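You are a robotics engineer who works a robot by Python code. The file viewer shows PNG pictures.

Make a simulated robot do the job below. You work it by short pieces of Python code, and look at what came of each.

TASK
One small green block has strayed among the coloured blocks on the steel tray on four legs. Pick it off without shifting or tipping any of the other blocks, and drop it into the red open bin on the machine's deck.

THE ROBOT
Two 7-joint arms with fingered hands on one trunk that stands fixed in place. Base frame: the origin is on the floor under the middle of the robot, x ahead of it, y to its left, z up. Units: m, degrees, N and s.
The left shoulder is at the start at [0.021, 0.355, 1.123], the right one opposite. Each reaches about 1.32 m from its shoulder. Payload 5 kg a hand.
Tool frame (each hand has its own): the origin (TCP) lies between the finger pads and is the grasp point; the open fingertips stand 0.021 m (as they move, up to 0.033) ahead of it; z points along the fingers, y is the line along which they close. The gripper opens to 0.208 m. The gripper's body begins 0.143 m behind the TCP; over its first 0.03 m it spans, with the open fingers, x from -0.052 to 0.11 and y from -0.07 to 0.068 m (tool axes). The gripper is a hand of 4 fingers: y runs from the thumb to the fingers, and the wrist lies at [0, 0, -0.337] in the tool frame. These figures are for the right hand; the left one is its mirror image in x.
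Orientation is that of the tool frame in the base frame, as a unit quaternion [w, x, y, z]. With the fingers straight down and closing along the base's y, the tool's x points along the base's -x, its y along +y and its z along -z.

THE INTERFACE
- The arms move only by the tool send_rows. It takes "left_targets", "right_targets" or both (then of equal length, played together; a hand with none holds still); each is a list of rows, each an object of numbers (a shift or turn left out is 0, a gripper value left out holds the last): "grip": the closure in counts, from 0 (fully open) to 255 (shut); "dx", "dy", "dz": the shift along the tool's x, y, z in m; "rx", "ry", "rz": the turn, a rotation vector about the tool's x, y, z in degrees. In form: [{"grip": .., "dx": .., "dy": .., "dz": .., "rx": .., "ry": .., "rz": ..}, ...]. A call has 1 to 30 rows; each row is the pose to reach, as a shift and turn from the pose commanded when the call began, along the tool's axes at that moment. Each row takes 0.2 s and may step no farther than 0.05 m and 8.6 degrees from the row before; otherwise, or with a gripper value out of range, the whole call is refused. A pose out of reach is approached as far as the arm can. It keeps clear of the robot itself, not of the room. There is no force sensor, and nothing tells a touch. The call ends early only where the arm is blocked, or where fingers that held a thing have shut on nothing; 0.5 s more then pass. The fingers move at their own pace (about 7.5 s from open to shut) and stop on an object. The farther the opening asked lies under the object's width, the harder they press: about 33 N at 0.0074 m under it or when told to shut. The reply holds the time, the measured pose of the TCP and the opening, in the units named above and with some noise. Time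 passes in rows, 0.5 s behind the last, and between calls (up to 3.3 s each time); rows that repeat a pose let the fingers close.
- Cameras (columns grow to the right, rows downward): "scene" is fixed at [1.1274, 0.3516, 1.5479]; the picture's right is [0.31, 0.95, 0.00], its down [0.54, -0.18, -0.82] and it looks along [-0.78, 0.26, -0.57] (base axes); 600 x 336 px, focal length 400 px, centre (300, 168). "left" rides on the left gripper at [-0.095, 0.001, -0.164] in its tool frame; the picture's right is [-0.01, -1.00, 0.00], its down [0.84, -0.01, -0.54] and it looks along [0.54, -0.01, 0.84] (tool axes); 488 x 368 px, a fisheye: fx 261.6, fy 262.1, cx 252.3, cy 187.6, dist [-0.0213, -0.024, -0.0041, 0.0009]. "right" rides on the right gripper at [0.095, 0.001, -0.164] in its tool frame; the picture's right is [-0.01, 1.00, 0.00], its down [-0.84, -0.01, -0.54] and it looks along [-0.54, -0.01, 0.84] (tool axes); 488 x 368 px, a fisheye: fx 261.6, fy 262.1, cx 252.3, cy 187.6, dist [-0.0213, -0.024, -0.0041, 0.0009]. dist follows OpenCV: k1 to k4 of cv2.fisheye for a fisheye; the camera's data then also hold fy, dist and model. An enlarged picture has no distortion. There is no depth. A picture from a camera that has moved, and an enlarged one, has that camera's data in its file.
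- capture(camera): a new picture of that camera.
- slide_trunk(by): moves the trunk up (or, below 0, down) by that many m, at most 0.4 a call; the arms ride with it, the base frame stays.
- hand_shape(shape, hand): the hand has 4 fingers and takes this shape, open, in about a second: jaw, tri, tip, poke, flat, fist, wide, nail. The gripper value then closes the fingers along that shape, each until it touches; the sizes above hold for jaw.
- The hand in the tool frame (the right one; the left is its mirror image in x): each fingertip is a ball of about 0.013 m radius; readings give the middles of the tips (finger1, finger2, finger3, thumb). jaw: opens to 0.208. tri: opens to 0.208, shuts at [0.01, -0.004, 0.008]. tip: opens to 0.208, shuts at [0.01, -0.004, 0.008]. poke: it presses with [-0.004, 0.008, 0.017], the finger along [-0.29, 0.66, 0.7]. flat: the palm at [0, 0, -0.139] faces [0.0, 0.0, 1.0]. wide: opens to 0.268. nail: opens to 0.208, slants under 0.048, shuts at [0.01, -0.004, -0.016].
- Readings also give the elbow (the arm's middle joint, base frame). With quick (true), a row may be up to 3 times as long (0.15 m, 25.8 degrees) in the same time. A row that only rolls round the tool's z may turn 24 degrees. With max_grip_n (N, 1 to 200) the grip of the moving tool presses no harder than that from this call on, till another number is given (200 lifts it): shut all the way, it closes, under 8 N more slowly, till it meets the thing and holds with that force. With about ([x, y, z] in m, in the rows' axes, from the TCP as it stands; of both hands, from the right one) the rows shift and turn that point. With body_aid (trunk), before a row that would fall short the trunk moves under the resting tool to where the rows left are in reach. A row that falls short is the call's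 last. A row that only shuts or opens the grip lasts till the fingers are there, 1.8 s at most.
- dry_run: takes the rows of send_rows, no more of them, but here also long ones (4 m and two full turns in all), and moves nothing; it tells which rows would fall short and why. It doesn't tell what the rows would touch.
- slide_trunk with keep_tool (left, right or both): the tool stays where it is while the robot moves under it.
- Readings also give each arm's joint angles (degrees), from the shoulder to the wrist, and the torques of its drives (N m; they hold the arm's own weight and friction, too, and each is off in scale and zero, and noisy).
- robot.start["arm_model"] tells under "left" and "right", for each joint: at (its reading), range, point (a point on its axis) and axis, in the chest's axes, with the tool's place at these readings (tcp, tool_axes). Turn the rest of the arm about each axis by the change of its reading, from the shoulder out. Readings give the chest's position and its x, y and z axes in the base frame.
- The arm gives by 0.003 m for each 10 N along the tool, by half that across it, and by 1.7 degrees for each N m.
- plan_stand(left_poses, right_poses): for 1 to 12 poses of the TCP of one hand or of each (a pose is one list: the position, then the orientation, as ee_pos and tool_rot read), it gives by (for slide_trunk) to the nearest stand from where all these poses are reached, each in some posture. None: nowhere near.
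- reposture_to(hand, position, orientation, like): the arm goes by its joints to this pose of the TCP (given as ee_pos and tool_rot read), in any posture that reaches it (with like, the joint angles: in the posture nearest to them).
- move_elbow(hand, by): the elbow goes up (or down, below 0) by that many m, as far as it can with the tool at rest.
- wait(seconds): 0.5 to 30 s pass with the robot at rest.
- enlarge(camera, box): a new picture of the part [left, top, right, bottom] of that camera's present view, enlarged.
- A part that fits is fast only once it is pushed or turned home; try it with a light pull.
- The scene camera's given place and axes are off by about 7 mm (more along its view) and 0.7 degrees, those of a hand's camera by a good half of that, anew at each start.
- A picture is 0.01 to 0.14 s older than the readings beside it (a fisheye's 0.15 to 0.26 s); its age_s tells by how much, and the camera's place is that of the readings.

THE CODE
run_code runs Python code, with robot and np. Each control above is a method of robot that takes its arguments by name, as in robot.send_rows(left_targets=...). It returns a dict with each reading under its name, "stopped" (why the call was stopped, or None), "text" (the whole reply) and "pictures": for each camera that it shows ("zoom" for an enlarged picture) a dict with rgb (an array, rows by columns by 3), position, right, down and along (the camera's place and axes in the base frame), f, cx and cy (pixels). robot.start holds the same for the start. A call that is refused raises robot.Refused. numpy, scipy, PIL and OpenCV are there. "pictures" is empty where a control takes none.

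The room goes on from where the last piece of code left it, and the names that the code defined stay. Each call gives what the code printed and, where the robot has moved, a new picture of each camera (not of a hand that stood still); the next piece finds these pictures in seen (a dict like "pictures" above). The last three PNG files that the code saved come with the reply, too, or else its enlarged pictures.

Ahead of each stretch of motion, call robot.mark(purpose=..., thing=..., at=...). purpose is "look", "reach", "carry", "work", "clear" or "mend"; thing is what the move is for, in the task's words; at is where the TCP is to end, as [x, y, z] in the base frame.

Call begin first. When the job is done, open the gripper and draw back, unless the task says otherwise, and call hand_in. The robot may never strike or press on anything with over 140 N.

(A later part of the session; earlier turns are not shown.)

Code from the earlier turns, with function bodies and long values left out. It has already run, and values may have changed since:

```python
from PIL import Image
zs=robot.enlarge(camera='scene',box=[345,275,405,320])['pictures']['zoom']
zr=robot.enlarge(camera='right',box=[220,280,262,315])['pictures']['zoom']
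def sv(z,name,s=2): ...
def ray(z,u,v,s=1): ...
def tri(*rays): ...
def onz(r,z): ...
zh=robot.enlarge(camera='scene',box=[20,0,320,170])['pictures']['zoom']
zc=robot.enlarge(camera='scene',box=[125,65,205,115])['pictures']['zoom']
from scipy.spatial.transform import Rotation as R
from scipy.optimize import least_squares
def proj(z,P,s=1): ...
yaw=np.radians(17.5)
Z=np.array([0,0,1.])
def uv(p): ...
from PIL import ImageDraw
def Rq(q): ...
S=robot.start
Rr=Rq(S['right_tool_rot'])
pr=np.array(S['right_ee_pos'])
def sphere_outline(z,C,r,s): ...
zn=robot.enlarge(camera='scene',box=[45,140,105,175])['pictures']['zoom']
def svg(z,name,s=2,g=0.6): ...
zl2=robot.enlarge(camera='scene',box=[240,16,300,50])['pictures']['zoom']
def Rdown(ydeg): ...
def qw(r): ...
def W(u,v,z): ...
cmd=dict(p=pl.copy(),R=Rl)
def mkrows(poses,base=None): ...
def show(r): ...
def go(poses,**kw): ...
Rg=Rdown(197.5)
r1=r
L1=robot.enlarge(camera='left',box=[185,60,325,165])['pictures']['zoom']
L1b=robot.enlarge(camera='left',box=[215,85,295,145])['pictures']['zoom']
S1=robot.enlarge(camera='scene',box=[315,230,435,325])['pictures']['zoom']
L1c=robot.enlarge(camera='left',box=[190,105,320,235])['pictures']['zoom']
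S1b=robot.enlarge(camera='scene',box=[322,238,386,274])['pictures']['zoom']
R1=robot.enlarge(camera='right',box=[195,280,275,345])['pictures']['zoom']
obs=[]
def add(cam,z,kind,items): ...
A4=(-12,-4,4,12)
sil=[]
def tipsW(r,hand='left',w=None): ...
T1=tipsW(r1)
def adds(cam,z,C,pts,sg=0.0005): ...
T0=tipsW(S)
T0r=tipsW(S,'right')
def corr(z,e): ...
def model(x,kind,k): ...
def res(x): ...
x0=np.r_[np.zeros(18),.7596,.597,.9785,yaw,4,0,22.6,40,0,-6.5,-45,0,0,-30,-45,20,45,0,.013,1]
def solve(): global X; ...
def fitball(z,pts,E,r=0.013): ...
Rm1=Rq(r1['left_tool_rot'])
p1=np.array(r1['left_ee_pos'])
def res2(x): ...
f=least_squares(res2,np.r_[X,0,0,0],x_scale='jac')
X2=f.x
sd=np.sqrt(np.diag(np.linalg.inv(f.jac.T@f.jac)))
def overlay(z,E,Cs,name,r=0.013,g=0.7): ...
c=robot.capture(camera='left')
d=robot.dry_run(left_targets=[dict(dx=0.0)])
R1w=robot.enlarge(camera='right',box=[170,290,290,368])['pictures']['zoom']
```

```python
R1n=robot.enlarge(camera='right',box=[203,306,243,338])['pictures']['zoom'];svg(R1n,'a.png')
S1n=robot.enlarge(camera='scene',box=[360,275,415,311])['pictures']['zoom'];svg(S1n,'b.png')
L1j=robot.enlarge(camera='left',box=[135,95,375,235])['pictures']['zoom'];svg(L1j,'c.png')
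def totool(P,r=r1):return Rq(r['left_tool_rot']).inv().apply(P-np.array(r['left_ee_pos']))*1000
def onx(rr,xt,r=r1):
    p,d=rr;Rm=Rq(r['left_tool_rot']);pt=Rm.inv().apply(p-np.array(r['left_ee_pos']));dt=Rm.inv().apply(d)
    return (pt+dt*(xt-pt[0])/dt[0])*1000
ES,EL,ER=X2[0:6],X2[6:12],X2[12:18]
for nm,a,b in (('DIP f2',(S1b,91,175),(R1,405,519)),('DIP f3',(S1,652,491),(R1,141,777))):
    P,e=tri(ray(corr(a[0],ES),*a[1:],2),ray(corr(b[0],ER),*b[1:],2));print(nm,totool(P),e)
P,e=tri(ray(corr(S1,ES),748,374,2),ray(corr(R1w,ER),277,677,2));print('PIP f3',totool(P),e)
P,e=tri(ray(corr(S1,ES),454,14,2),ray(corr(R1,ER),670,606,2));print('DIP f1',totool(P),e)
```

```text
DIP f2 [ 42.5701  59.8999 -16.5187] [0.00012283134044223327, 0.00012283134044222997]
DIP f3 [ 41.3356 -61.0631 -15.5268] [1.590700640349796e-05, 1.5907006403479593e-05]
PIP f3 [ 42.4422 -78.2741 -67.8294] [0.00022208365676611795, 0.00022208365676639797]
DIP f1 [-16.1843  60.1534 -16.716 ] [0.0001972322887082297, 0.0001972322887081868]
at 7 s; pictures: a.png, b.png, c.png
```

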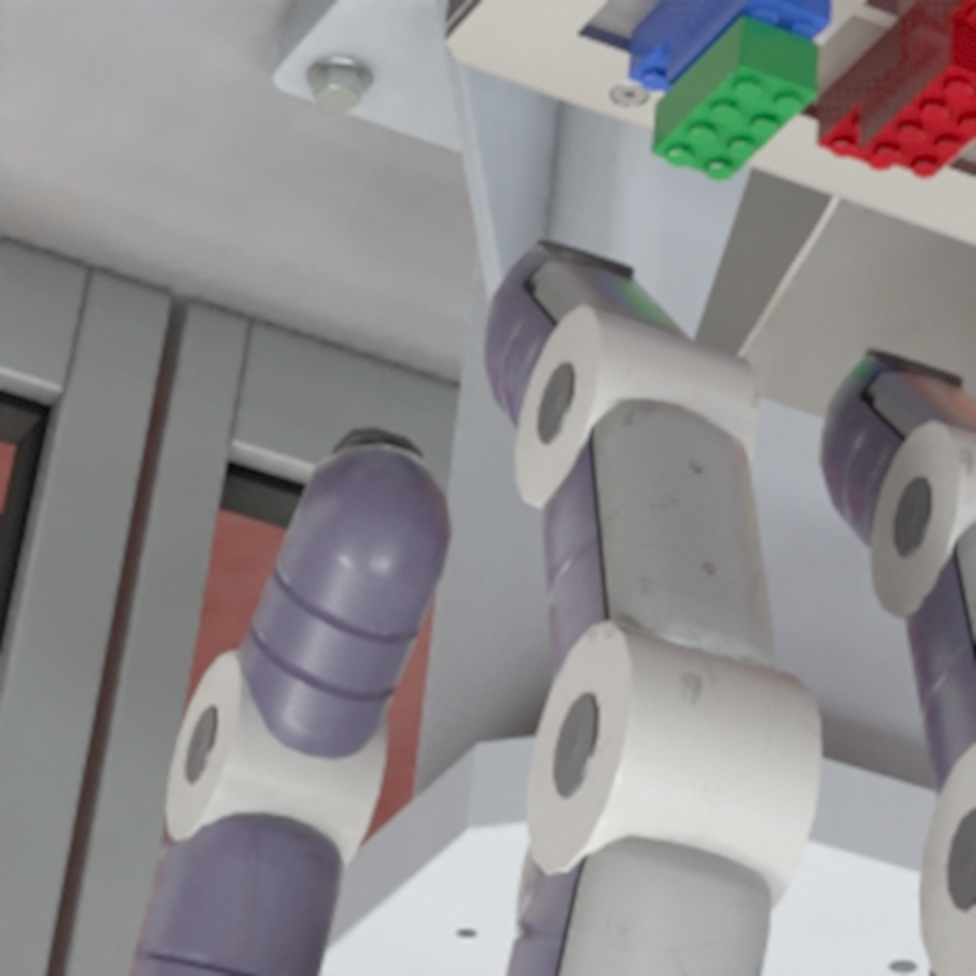

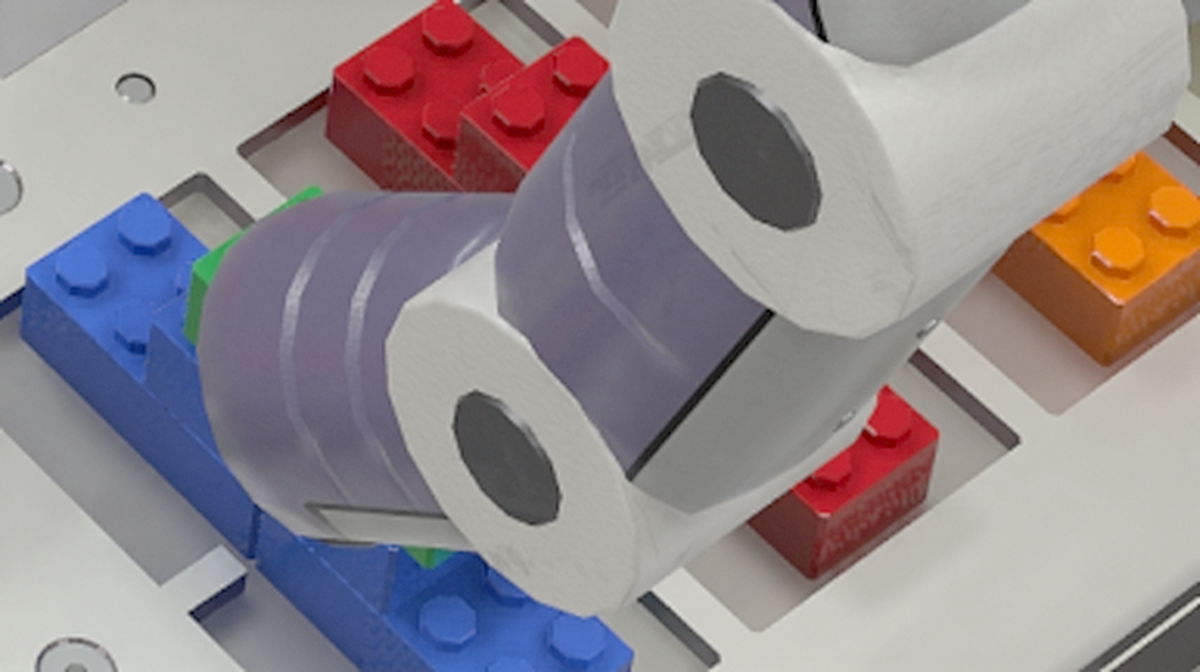

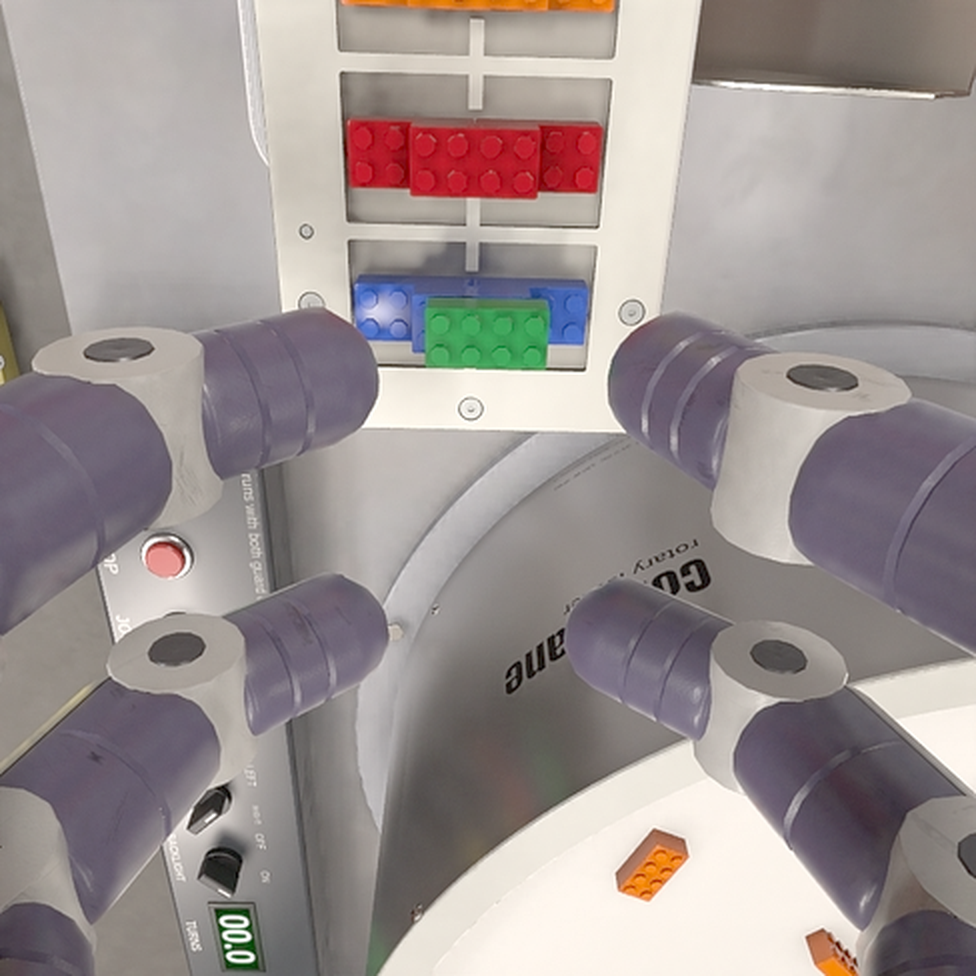

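```python
pins=[('L',L1j,0,-1,(119,349)),('L',L1j,3,-1,(822,378)),('L',L1j,1,-1,(177,649)),('L',L1j,2,-1,(778,656)),
('S',S1b,1,1,(91,175)),('S',S1n,2,1,(507,457)),('S',S1,0,1,(454,14)),('R',R1n,1,1,(557,403)),('R',R1n,2,1,(201,745)),('R',R1n,0,1,(912,516))]
t1=np.array([Rm1.inv().apply(C-p1) for C in T1])
def ballc(x,i):
    D=np.array([t1[i][0],x[40+2*i],x[41+2*i]]);a=t1[i]-D;a/=np.linalg.norm(a)
    n=np.array([0,a[2],-a[1]]);n*=-np.sign(n[1]*t1[i][1])
    return t1[i]+a*x[38]+n*x[48]
def res3(x):
    E=dict(S=x[0:6],L=x[6:12],R=x[12:18]);o=[]
    for cam,z,kind,k,px in obs:o+=list((proj(corr(z,E[cam]),model(x,kind,k),2)[0]-px)/(2.5 if cam=='R' else 1.5))
    for cam,z,C,px,sg in sil:
        if np.linalg.norm(C-p1)<0.1:
            i=np.argmin(np.linalg.norm(T1-C,axis=1));C=p1+Rm1.apply(ballc(x,i))
        else:C=C-Z*x[38]
        p,d=ray(corr(z,E[cam]),*px,2);o.append((np.linalg.norm(np.cross(C-p,d))-x[36])/sg)
    for cam,z,i,s,px in pins:
        P=p1+Rm1.apply([t1[i][0]+s*x[39],x[40+2*i],x[41+2*i]]);p,d=ray(corr(z,E[cam]),*px,2);o+=list(np.cross(P-p,d)/0.0004)
    o+=list(x[0:6]/[.006,.006,.012,.01,.01,.01])+list(x[6:12]/[.003,.003,.005,.006,.006,.006])+list(x[12:18]/[.003,.003,.005,.006,.006,.006])
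    o+=[(x[36]-.013)/.001,(x[37]-1)/.02,x[38]/.004,x[48]/.001]
    return np.array(o)
f=least_squares(res3,np.r_[X2[:38],.003,.013,.06,-.016,.06,-.016,-.06,-.016,-.053,-.02,0],x_scale='jac');X3=f.x;sd=np.sqrt(np.diag(np.linalg.inv(f.jac.T@f.jac)))
print(np.sqrt(np.mean(f.fun**2)));print(X3[:18].reshape(3,6));print(X3[18:22],sd[18:22]);print(X3[36:],sd[36:])
print(np.round(f.fun[2*len(obs):],1))
print(uv(model(X3,'g',(0,0))-[0,0,.0017]),[ballc(X3,i) for i in range(4)])
ES,EL,ER=X3[0:6],X3[6:12],X3[12:18]
# nail: tangent lines in the tool yz-plane
for nm,z,E,px,xt in (('R f3 nail front',R1n,ER,(378,430),.0292),('S f2 nail',S1b,ES,(330,640),.0292),('R f2 nail a',R1n,ER,(543,241),.0292),('R f2 nail b',R1n,ER,(633,268),.0292),('S f3 nail back',S1n,ES,(340,546),.0292)):
    print(nm,[onx(ray(corr(z,E),*px,2),xt+dx) for dx in (-.007,-.003,0,.003,.007)])
```

```text
0.9756717166551978
[[ 0.0034  0.0029 -0.0062  0.0014 -0.0026  0.0128]
 [-0.002  -0.0027  0.0075  0.0002  0.0133 -0.0016]
 [ 0.0026  0.0001  0.007  -0.0018  0.0068 -0.0092]]
[0.7568 0.6028 0.9713 0.3049] [0.0002 0.0002 0.0008 0.0016]
[ 0.0121  1.0072  0.0075  0.013   0.0594 -0.0106  0.0592 -0.0105 -0.06
 -0.0094 -0.0511 -0.0171 -0.0017] [0.0002 0.0024 0.0005 0.0003 0.0003 0.0008 0.0003 0.0008 0.0003 0.0008
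 0.0006 0.0017 0.0007]
[ 1.9  1.1  0.9  1.   0.6  0.6  0.8 -0.3 -1.  -1.  -1.3  0.7  1.1  1.6
  2.1  2.2  2.   1.2  1.5  1.6  1.4  1.5 -0.4 -2.4 -2.4 -2.  -1.6 -0.7
 -0.3 -2.2 -2.5 -2.6 -1.8 -1.  -1.9 -3.5 -3.6  0.   0.5  0.6  0.5  1.1
  1.1 -0.2  0.8  1.7 -0.8 -0.3  0.6  1.3  0.2  0.7  0.7 -0.   0.1 -0.4
 -0.5  0.1 -0.2 -1.   0.6  1.9 -0.6 -0.2  1.3  0.1  0.6  0.5 -1.3  1.
 -1.9  2.3 -2.5 -1.   1.1  1.3  2.  -2.3 -2.3 -0.5  0.8  0.9  0.3 -0.4
 -0.1  0.6 -0.5  0.4  0.4 -0.2  0.3  0.6  0.5 -0.5  0.1 -0.3  1.3 -0.7
 -0.9  1.5  0.   2.2 -0.3  0.9  0.   1.4 -0.3  1.1 -1.5 -0.9  0.4  1.9
 -1.7]
[0.907  0.3473 0.9924] [array([-0.0292,  0.0327,  0.0139]), array([0.0292, 0.0327, 0.0139]), array([ 0.0292, -0.0324,  0.0137]), array([-0.0292, -0.0353,  0.0152])]
R f3 nail front [array([ 22.2   , -52.836 ,  41.2328]), array([ 26.2   , -43.2154,  35.8227]), array([ 29.2   , -36.    ,  31.7651]), array([ 32.2   , -28.7845,  27.7075]), array([ 36.2   , -19.1639,  22.2973])]
S f2 nail [array([22.2   , 47.9731, 50.8858]), array([26.2   , 43.7926, 44.195 ]), array([29.2   , 40.6573, 39.1769]), array([32.2   , 37.5219, 34.1588]), array([36.2   , 33.3415, 27.4679])]
R f2 nail a [array([22.2   ,  5.8546, 45.2928]), array([26.2   , 14.5104, 39.816 ]), array([29.2   , 21.0022, 35.7083]), array([32.2   , 27.494 , 31.6007]), array([36.2   , 36.1497, 26.1238])]
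R f2 nail b [array([22.2   , 39.5981, 24.3941]), array([26.2   , 47.6991, 19.2608]), array([29.2   , 53.7749, 15.4108]), array([32.2   , 59.8506, 11.5609]), array([36.2   , 67.9516,  6.4276])]
S f3 nail back [array([ 22.2   , -32.2365,  48.4826]), array([ 26.2   , -35.397 ,  41.8223]), array([ 29.2   , -37.7675,  36.8271]), array([ 32.2   , -40.1379,  31.8319]), array([ 36.2   , -43.2984,  25.1717])]
at 7 s; pictures: none, as the robot has not moved
```

```python
Ra=robot.enlarge(camera='right',box=[40,110,160,240])['pictures']['zoom'];svg(Ra,'a.png')
Rb=robot.enlarge(camera='right',box=[355,110,475,240])['pictures']['zoom'];svg(Rb,'b.png')
overlay(Ra,ER,T0r,'a.png');overlay(Rb,ER,T0r,'b.png');overlay(zh,ES,list(T0r)+list(T0),'c.png')
```

```text
at 7 s; pictures: a.png, b.png, c.png
```

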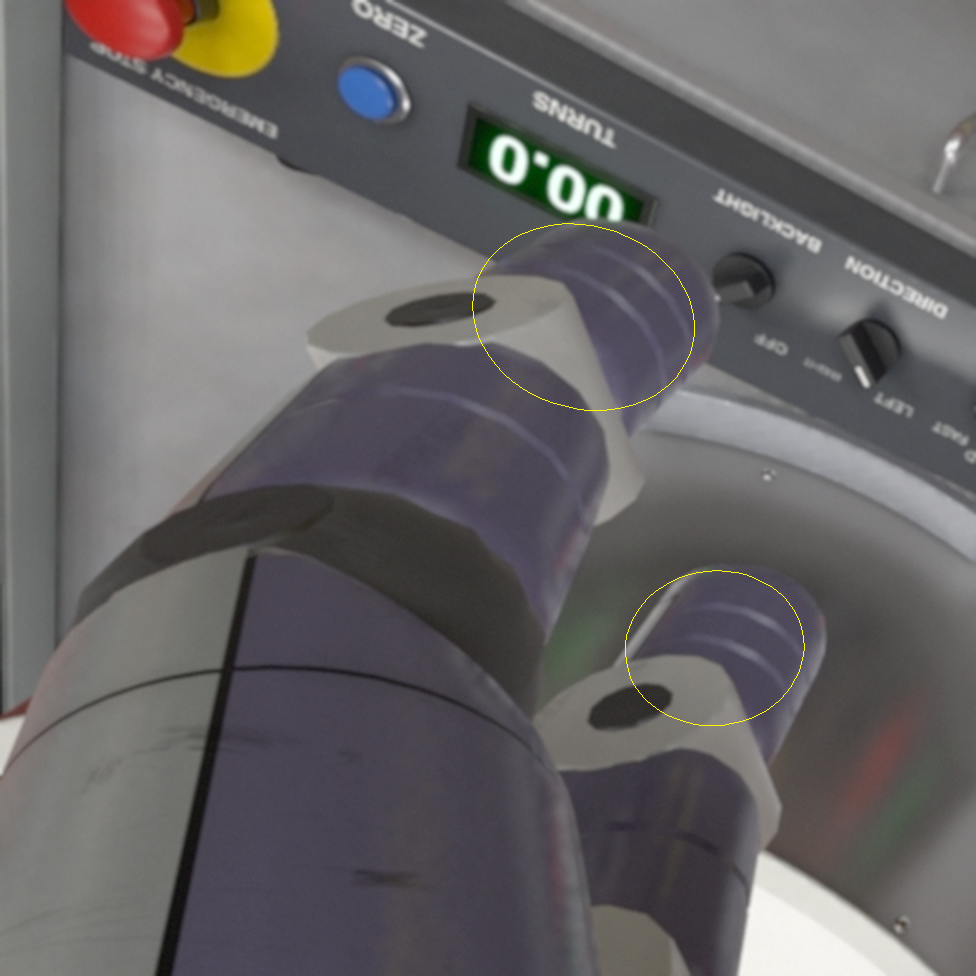

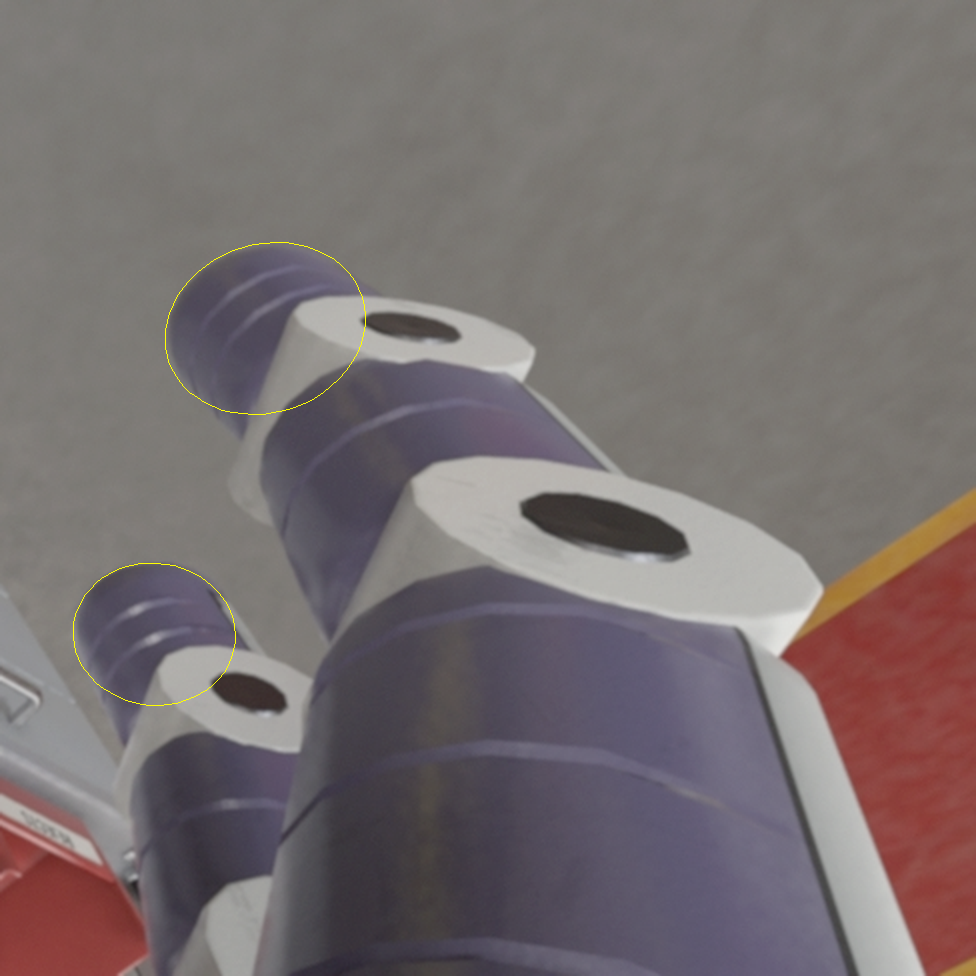

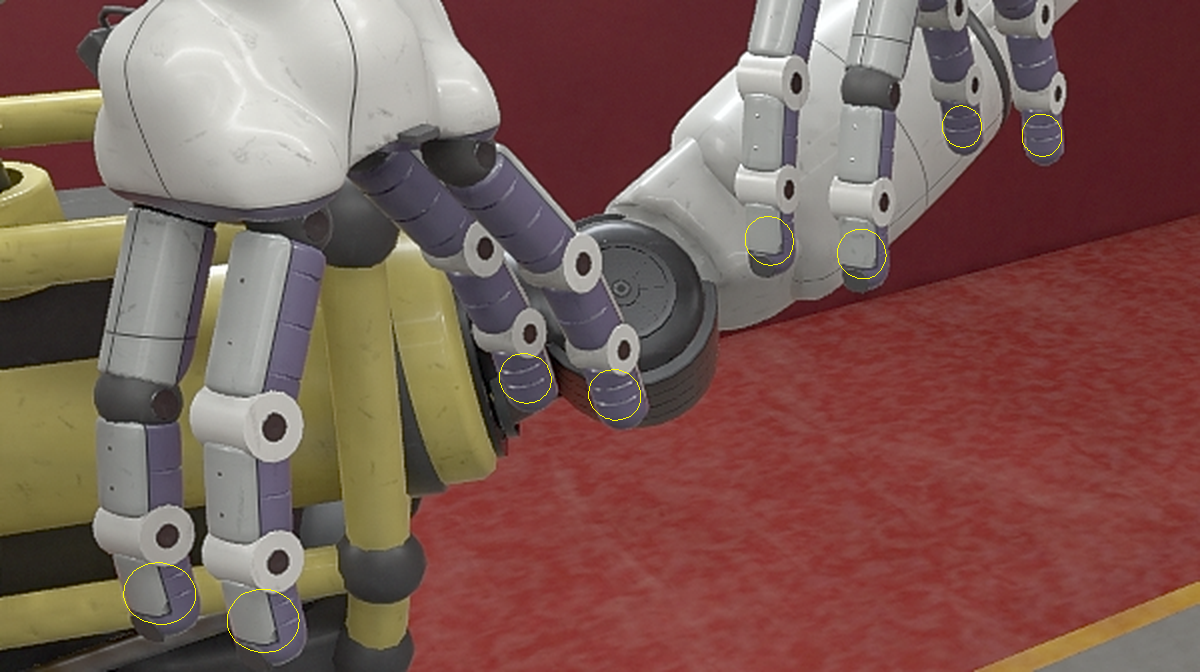

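```python
Pg=cmd['p']+W(-0.0013,-0.0134,-0.0688)
robot.mark(purpose='reach',thing='green block',at=[float(x) for x in Pg])
p0=cmd['p'].copy();P2=Pg+Z*0.014
def sm(t):t=min(max(t,0),1);return t*t*(3-2*t)
N=8;poses=[]
for i in range(1,N+1):
    t=i/N;p=p0+(P2-p0)*sm(t*1.4);p[2]=p0[2]+(P2[2]-p0[2])*sm(t);poses.append((p,Rg,None))
r2=go(poses)
```

```text
stopped None
clock 9.2
left_ee_pos [0.7655, 0.575, 1.0197]
left_tool_rot [0.002, 0.806, -0.592, -0.001]
left_grip_width 0.0517
left_shape tip
left_fingertips [[-0.0292, 0.0372, 0.0084], [0.0293, 0.0377, 0.0087], [0.0292, -0.038, 0.008], [-0.0293, -0.0374, 0.0077]]
left_joint angles [-41.7, 138.4, 35.3, 77.4, -52.5, 82.5, 33.6]
left_elbow [0.3094, 0.6786, 1.397]
chest position [0.0019, -0.0007, 1.1235]
right_ee_pos [0.3988, 0.2435, 1.2085]
at 9 s; pictures: scene, left
```

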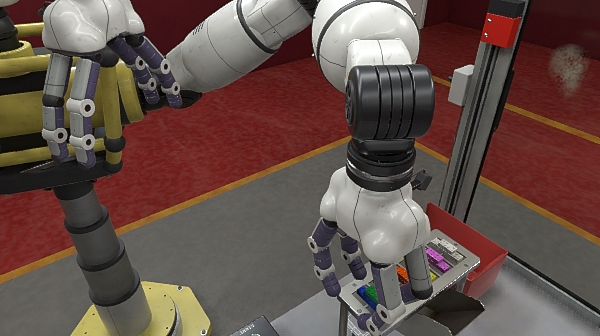

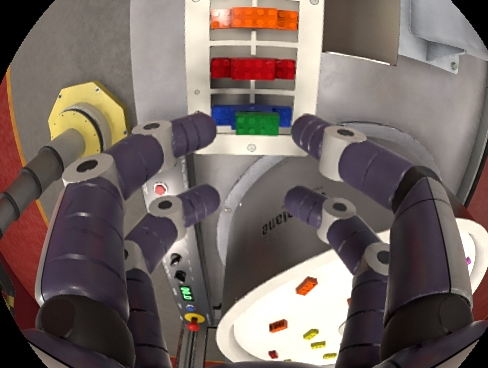

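```python
L2=robot.enlarge(camera='left',box=[195,70,315,175])['pictures']['zoom']
S2=robot.enlarge(camera='scene',box=[335,262,415,318])['pictures']['zoom']
R2=robot.enlarge(camera='right',box=[205,278,265,330])['pictures']['zoom']
B2=[np.array(r2['left_ee_pos'])+Rq(r2['left_tool_rot']).apply(ballc(X3,i)) for i in range(4)]
def overlay2(z,E,Cs,name,x=None,r=0.0121,g=0.7):
    x=X3 if x is None else x
    overlay(z,E,Cs,name,r,g);im=Image.open(name);dr=ImageDraw.Draw(im)
    for a in A4:
        for b in (-4,4):
            u,v=proj(corr(z,E),model(x,'g',(a,b)),2)[0];dr.ellipse([u-2,v-2,u+2,v+2],fill='white')
    im.save(name)
overlay2(L2,EL,B2,'a.png');overlay2(S2,ES,B2,'b.png');overlay2(R2,ER,B2,'c.png')
g=model(X3,'g',(0,0))-Z*.0017
print([uv(b-g)*1000 for b in B2])
```

```text
[array([-36.7877,   0.0927,  13.5262]), array([-36.8825, -58.3072,  13.5709]), array([ 28.2558, -58.4139,  13.4999]), array([31.1732, -0.0197, 11.9403])]
at 9 s; pictures: a.png, b.png, c.png
```

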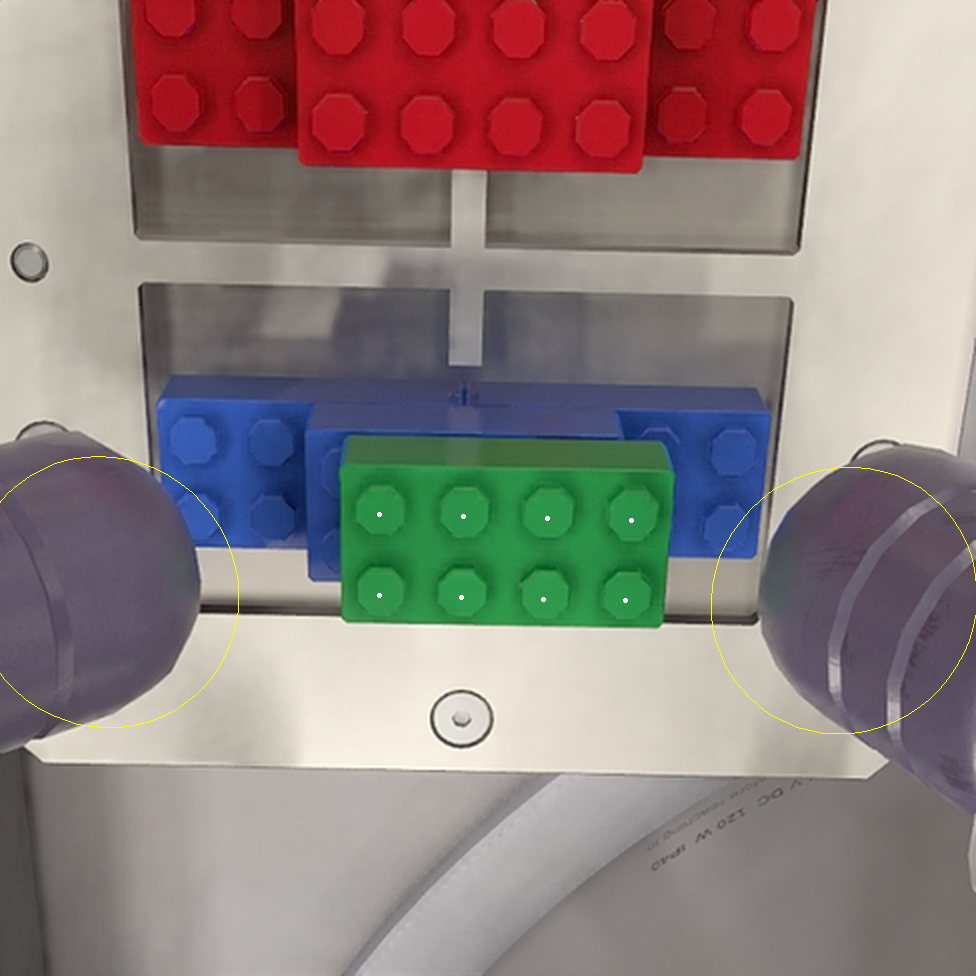

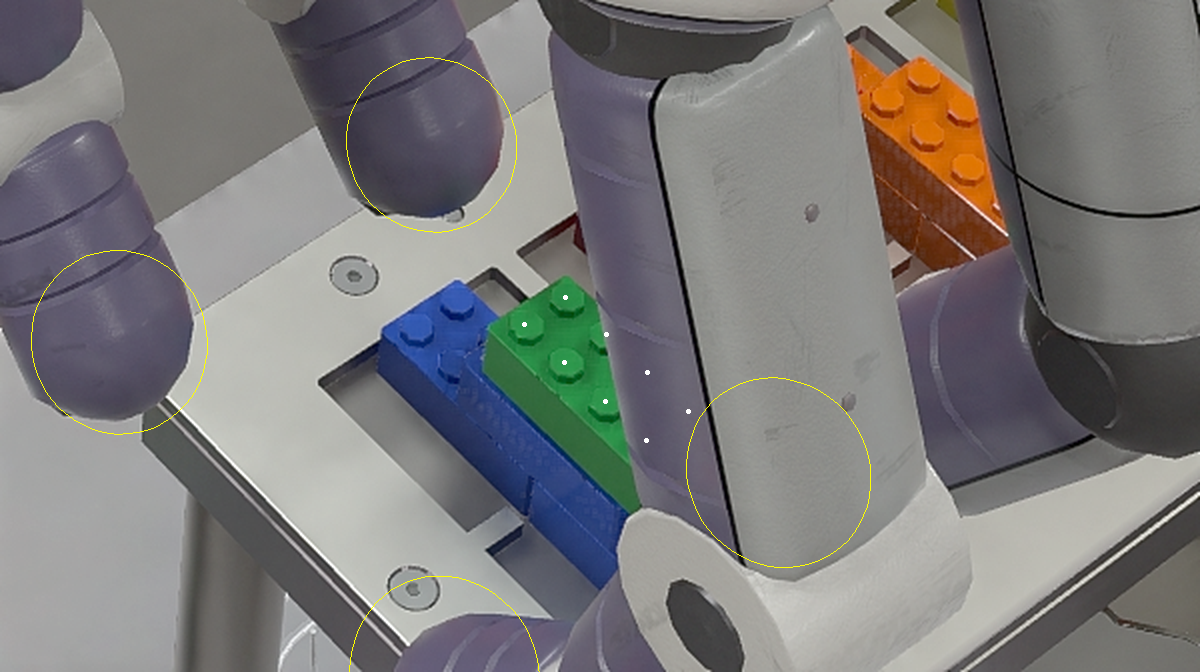

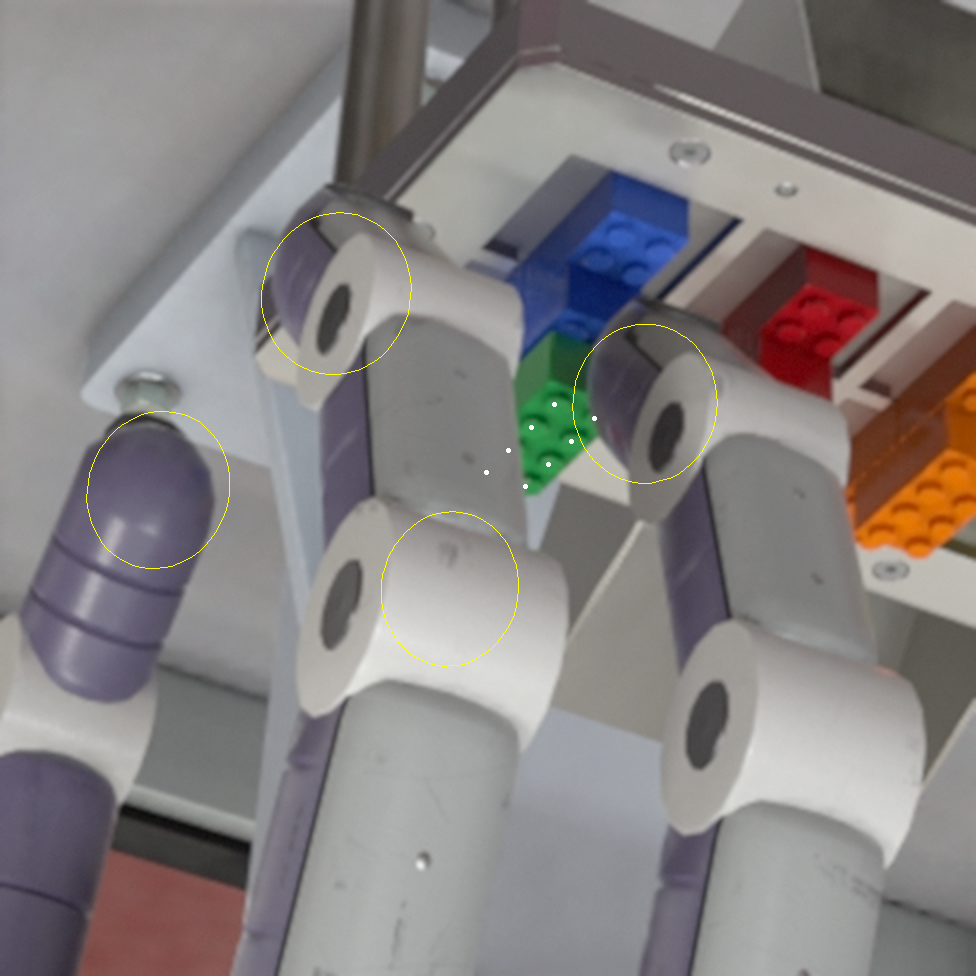

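```python
L2c=robot.enlarge(camera='left',box=[185,100,325,235])['pictures']['zoom']
T2=tipsW(r2)
overlay(L2c,X2[6:12],T2,'a.png')
L2j=robot.enlarge(camera='left',box=[135,95,375,235])['pictures']['zoom'];svg(L2j,'b.png')
S2b=robot.enlarge(camera='scene',box=[305,235,415,336])['pictures']['zoom'];overlay(S2b,X2[:6],T2,'c.png')
```

```text
at 9 s; pictures: a.png, b.png, c.png
```

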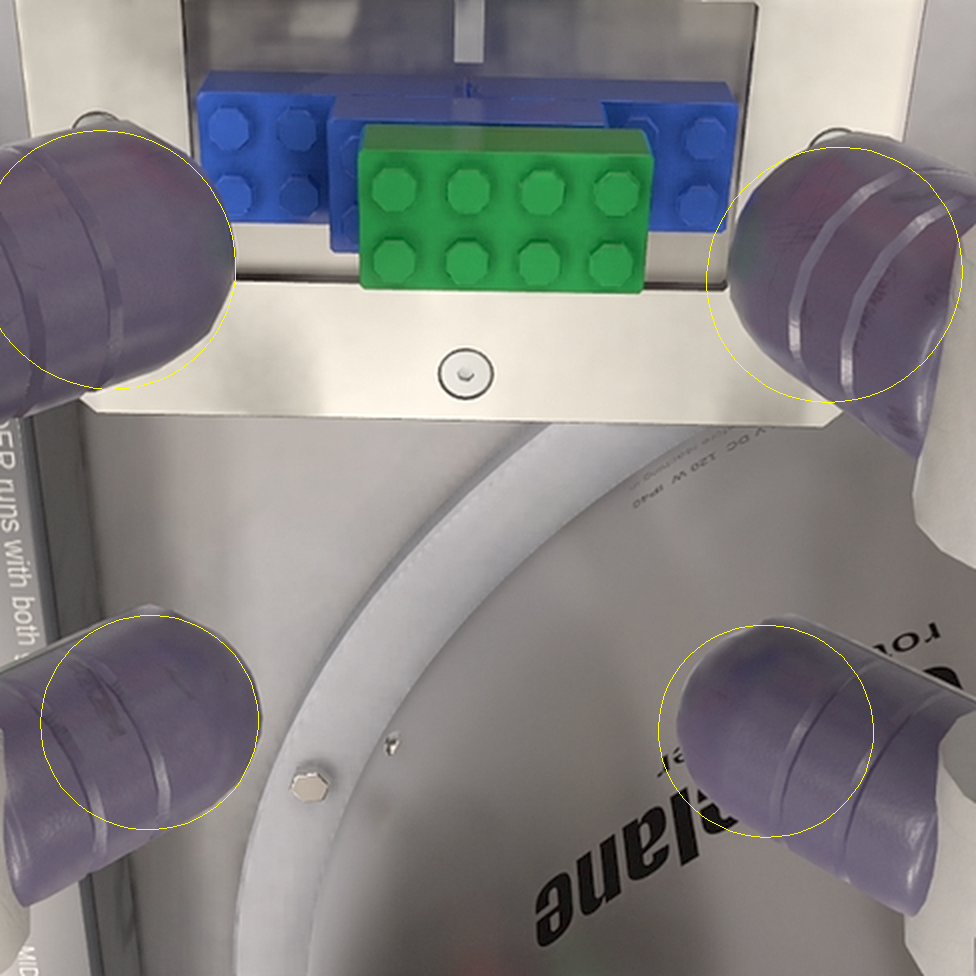

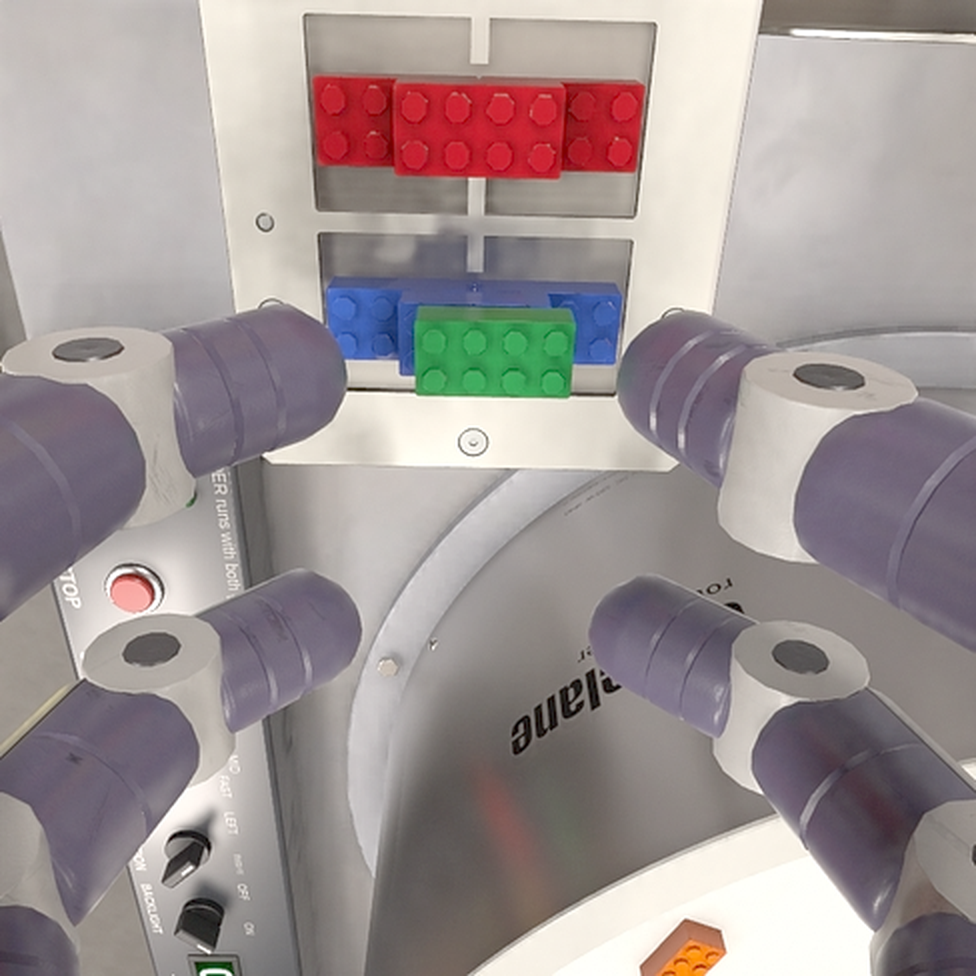

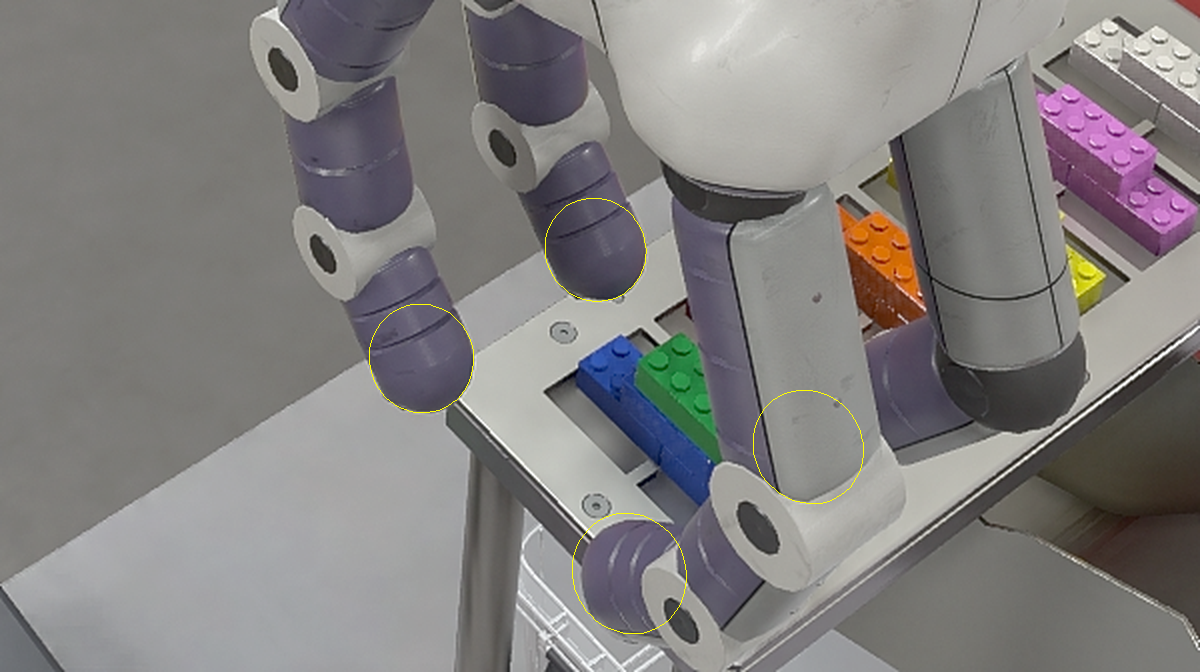

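```python
add('L',L2,'g',list(zip([(a,4) for a in A4],[(379,510),(463,511),(548,513),(632,515)]))+list(zip([(a,-4) for a in A4],[(379,592),(461,593),(544,595),(626,597)])))
add('L',L2,'b',[((-28,4),(193,440)),((-20,4),(271,442)),((-20,-4),(271,517)),((28,4),(733,452)),((28,-4),(727,526))])
add('L',L2,'rt',list(zip([(a,-4) for a in A4],[(339,122),(427,124),(515,126),(603,128)]))+list(zip([(a,4) for a in A4],[(338,24),(428,26),(518,28),(607,30)])))
add('L',L2,'rl',zip([(a,-4) for a in (-28,-20,20,28)],[(174,102),(259,104),(682,114),(767,117)]))
add('L',L2,'s',[(1,(462,718)),(2,(29,262))])
sil_old=list(sil);sil.clear()
tt=(np.array(r1['left_fingertips'])+np.array(r2['left_fingertips']))/2;tt=np.sign(tt)*np.abs(tt).mean(0)
Rm2=Rq(r2['left_tool_rot']);p2=np.array(r2['left_ee_pos']);T2=p2+Rm2.apply(tt)
adds('L',L2c,T2[0],[(190,160),(215,190),(232,230),(236,268),(228,302),(208,337)])
adds('L',L2c,T2[3],[(762,182),(742,212),(728,255),(730,295),(748,335)])
adds('L',L2c,T2[1],[(215,634),(243,665),(258,700),(261,728),(250,762),(228,788)])
adds('L',L2c,T2[2],[(722,640),(692,672),(678,710),(680,745),(697,782)])
adds('S',S2,T2[1],[(186,285),(193,322),(188,360),(165,397),(125,419),(95,419)])
adds('S',S2,T2[0],[(497,90),(504,125),(498,165),(475,198),(440,216),(410,216)])
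adds('S',S2b,T2[2],[(581,575),(587,546),(608,527)],0.001)
adds('R',R2,T2[2],[(214,495),(208,462),(185,436),(150,425),(118,434),(94,462)],0.0008)
adds('R',R2,T2[1],[(273,275),(280,235),(298,208)],0.0008)
adds('R',R2,T2[0],[(591,385),(598,345),(616,320)],0.0008)
Tr=pr+Rr.apply(np.array(S['right_fingertips']))
adds('S',zn,Tr[2],[(1000,385),(850,543),(960,487)],0.0012);adds('S',zn,Tr[3],[(487,245),(345,403),(447,350)],0.0012)
adds('S',zc,Tr[0],[(360,490),(435,528),(480,512)],0.0012);adds('S',zc,Tr[1],[(660,548),(740,587),(790,571)],0.0012)
adds('S',zl2,T0[1],[(445,463),(375,432),(510,432)],0.0012);adds('S',zl2,T0[0],[(848,511),(778,478),(915,480)],0.0012)
adds('R',Ra,Tr[3],[(655,228),(695,252),(715,290),(718,325),(705,362)],.001);adds('R',Ra,Tr[2],[(740,565),(780,569),(810,590),(825,625),(824,660)],.001)
adds('R',Rb,Tr[0],[(230,250),(195,275),(172,310),(166,340),(175,375)],.001);adds('R',Rb,Tr[1],[(155,563),(120,568),(92,588),(77,620),(79,652)],.001)
Gt=solve()
print(np.round(res(X)[2*len(obs):],1))
print([uv(t-Gt)*1000 for t in T2]);print(uv(p2-cmd['p'])*1000)
ES,EL,ER=X[0:6],X[6:12],X[12:18]
for nm,z,E,px,xt in (('R f3 nail front',R2,ER,(160,414),.0292),('S f2 nail',S2,ES,(70,417),.0292),('R f2 nail a',R2,ER,(332,183),.0292),('R f2 nail b',R2,ER,(413,209),.0292),('R f1 nail a',R2,ER,(643,297),-.0292),('S f3 nail back',S2b,ES,(630,641),.0292)):
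    print(nm,[onx(ray(corr(z,E),*px,2),xt+dx,r2) for dx in (-.007,0,.007)])
```

```text
rms 0.7150006233215161 max 2.4763460862490376
cams [[ 0.0009 -0.0052 -0.01   -0.001  -0.0014  0.0117]
 [-0.0034  0.0033  0.0041  0.0107  0.0129 -0.0016]
 [-0.001   0.0013  0.0013 -0.0034  0.0114 -0.0132]]
O [0.7554 0.6022 0.9778] [0.0001 0.0002 0.0003] yaw 17.472272076098914 0.08739610889948575
[  3.9061  -0.2028  22.666   39.7449  -0.0034  -6.1974 -44.925   -0.0904
   0.4787 -29.9658 -44.8418  19.7079  45.2628  -0.2744   0.0121   1.0062] [0.0438 0.0537 0.1078 0.057  0.0031 0.1608 0.1659 0.1615 0.1213 0.1282
 0.1201 0.1166 0.1992 0.2008 0.0001 0.0019]
green top centre [0.7592 0.6032 0.9989] [0.9055 0.347  0.9989]
[-0.4 -0.6 -0.5 -0.1  0.1  0.6 -0.3 -0.7 -0.6 -0.6 -0.5  0.  -0.5 -0.2
  0.3  0.  -0.5  0.3 -0.2 -0.4 -0.6 -0.7  0.5 -0.6 -0.7 -0.4  0.1  0.1
  1.5  0.3 -0.2 -0.4 -0.4 -0.7  0.3  0.4 -0.  -0.   0.5  0.3  0.2 -0.1
 -1.4  0.4  1.7  2.5 -1.2  0.3  1.2  0.7  0.2  0.2  1.   0.8  0.8 -0.1
 -0.5 -0.6  0.2 -0.7 -0.2  0.5  0.9 -0.2  0.6  0.4  0.4  1.   1.3  0.6
  0.2  0.3 -0.7 -0.6 -0.8 -0.8  0.3  1.2  0.4 -0.1 -0.1  0.3 -0.5 -0.7
 -0.9 -0.5  0.4  0.1 -0.9 -0.8 -0.1 -0.1  1.2 -1.1  1.1  0.8  1.8  2.1
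 -0.3 -0.3  0.4  0.3 -0.6  1.9 -2.2 -1.7  0.3]
[array([-39.9732,   0.4962,  12.9246]), array([-40.0689, -57.9537,  12.9688]), array([ 34.9053, -58.0767,  12.6384]), array([35.001 ,  0.3732, 12.5942])]
[ 0.3264  0.6423 -0.5   ]
R f3 nail front [array([ 22.2   , -53.3215,  35.1893]), array([ 29.2   , -35.8491,  23.6626]), array([ 36.2   , -18.3767,  12.1358])]
S f2 nail [array([22.2   , 51.8886, 48.1347]), array([29.2   , 44.1747, 34.5224]), array([36.2   , 36.4607, 20.91  ])]
R f2 nail a [array([22.2   , 10.6555, 44.5069]), array([29.2   , 26.2119, 32.701 ]), array([36.2   , 41.7683, 20.8952])]
R f2 nail b [array([22.2   , 44.1499, 19.7758]), array([29.2   , 58.7031,  8.7107]), array([36.2   , 73.2564, -2.3544])]
R f1 nail a [array([-36.2   ,  19.4384,  37.9489]), array([-29.2   ,  31.6744,  28.6604]), array([-22.2   ,  43.9105,  19.3718])]
S f3 nail back [array([ 22.2   , -32.9922,  45.568 ]), array([ 29.2   , -38.7387,  32.0152]), array([ 36.2   , -44.4853,  18.4623])]
at 9 s; pictures: none, as the robot has not moved
```

```python
Pg=cmd['p']+W(0.0008,-0.0004,-0.0133)
robot.mark(purpose='reach',thing='green block',at=[float(x) for x in Pg])
p0=cmd['p'].copy();N=4
r3=go([(p0+(Pg-p0)*sm(i/N),Rg,None) for i in range(1,N+1)])
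T3=np.array(r3['left_ee_pos'])+Rq(r3['left_tool_rot']).apply(tt)
print([uv(t-Gt)*1000 for t in T3])
def views(T):
    L=robot.enlarge(camera='left',box=[195,70,315,175])['pictures']['zoom']
    Sx=robot.enlarge(camera='scene',box=[335,262,415,318])['pictures']['zoom']
    Rx=robot.enlarge(camera='right',box=[205,278,265,330])['pictures']['zoom']
    overlay2(L,EL,T,'a.png',X);overlay2(Sx,ES,T,'b.png',X);overlay2(Rx,ER,T,'c.png',X)
    return L,Sx,Rx
V3=views(T3)
```

```text
stopped None
clock 10.3
left_ee_pos [0.7662, 0.5738, 1.0076]
left_tool_rot [0.003, 0.806, -0.592, -0.001]
left_grip_width 0.0517
left_shape tip
left_fingertips [[-0.0292, 0.0372, 0.0084], [0.0293, 0.0377, 0.0087], [0.0292, -0.038, 0.008], [-0.0293, -0.0374, 0.0077]]
left_joint angles [-42.2, 138.2, 34.9, 78.0, -52.8, 81.4, 33.8]
left_elbow [0.3115, 0.6812, 1.3918]
chest position [0.002, -0.0007, 1.1235]
right_ee_pos [0.3989, 0.2434, 1.2085]
[array([-39.6791,  -0.868 ,   0.8505]), array([-39.7746, -59.3179,   0.9639]), array([ 35.1989, -59.4412,   0.5126]), array([35.2944, -0.9914,  0.3992])]
at 10 s; pictures: scene, left, a.png, b.png, c.png
```

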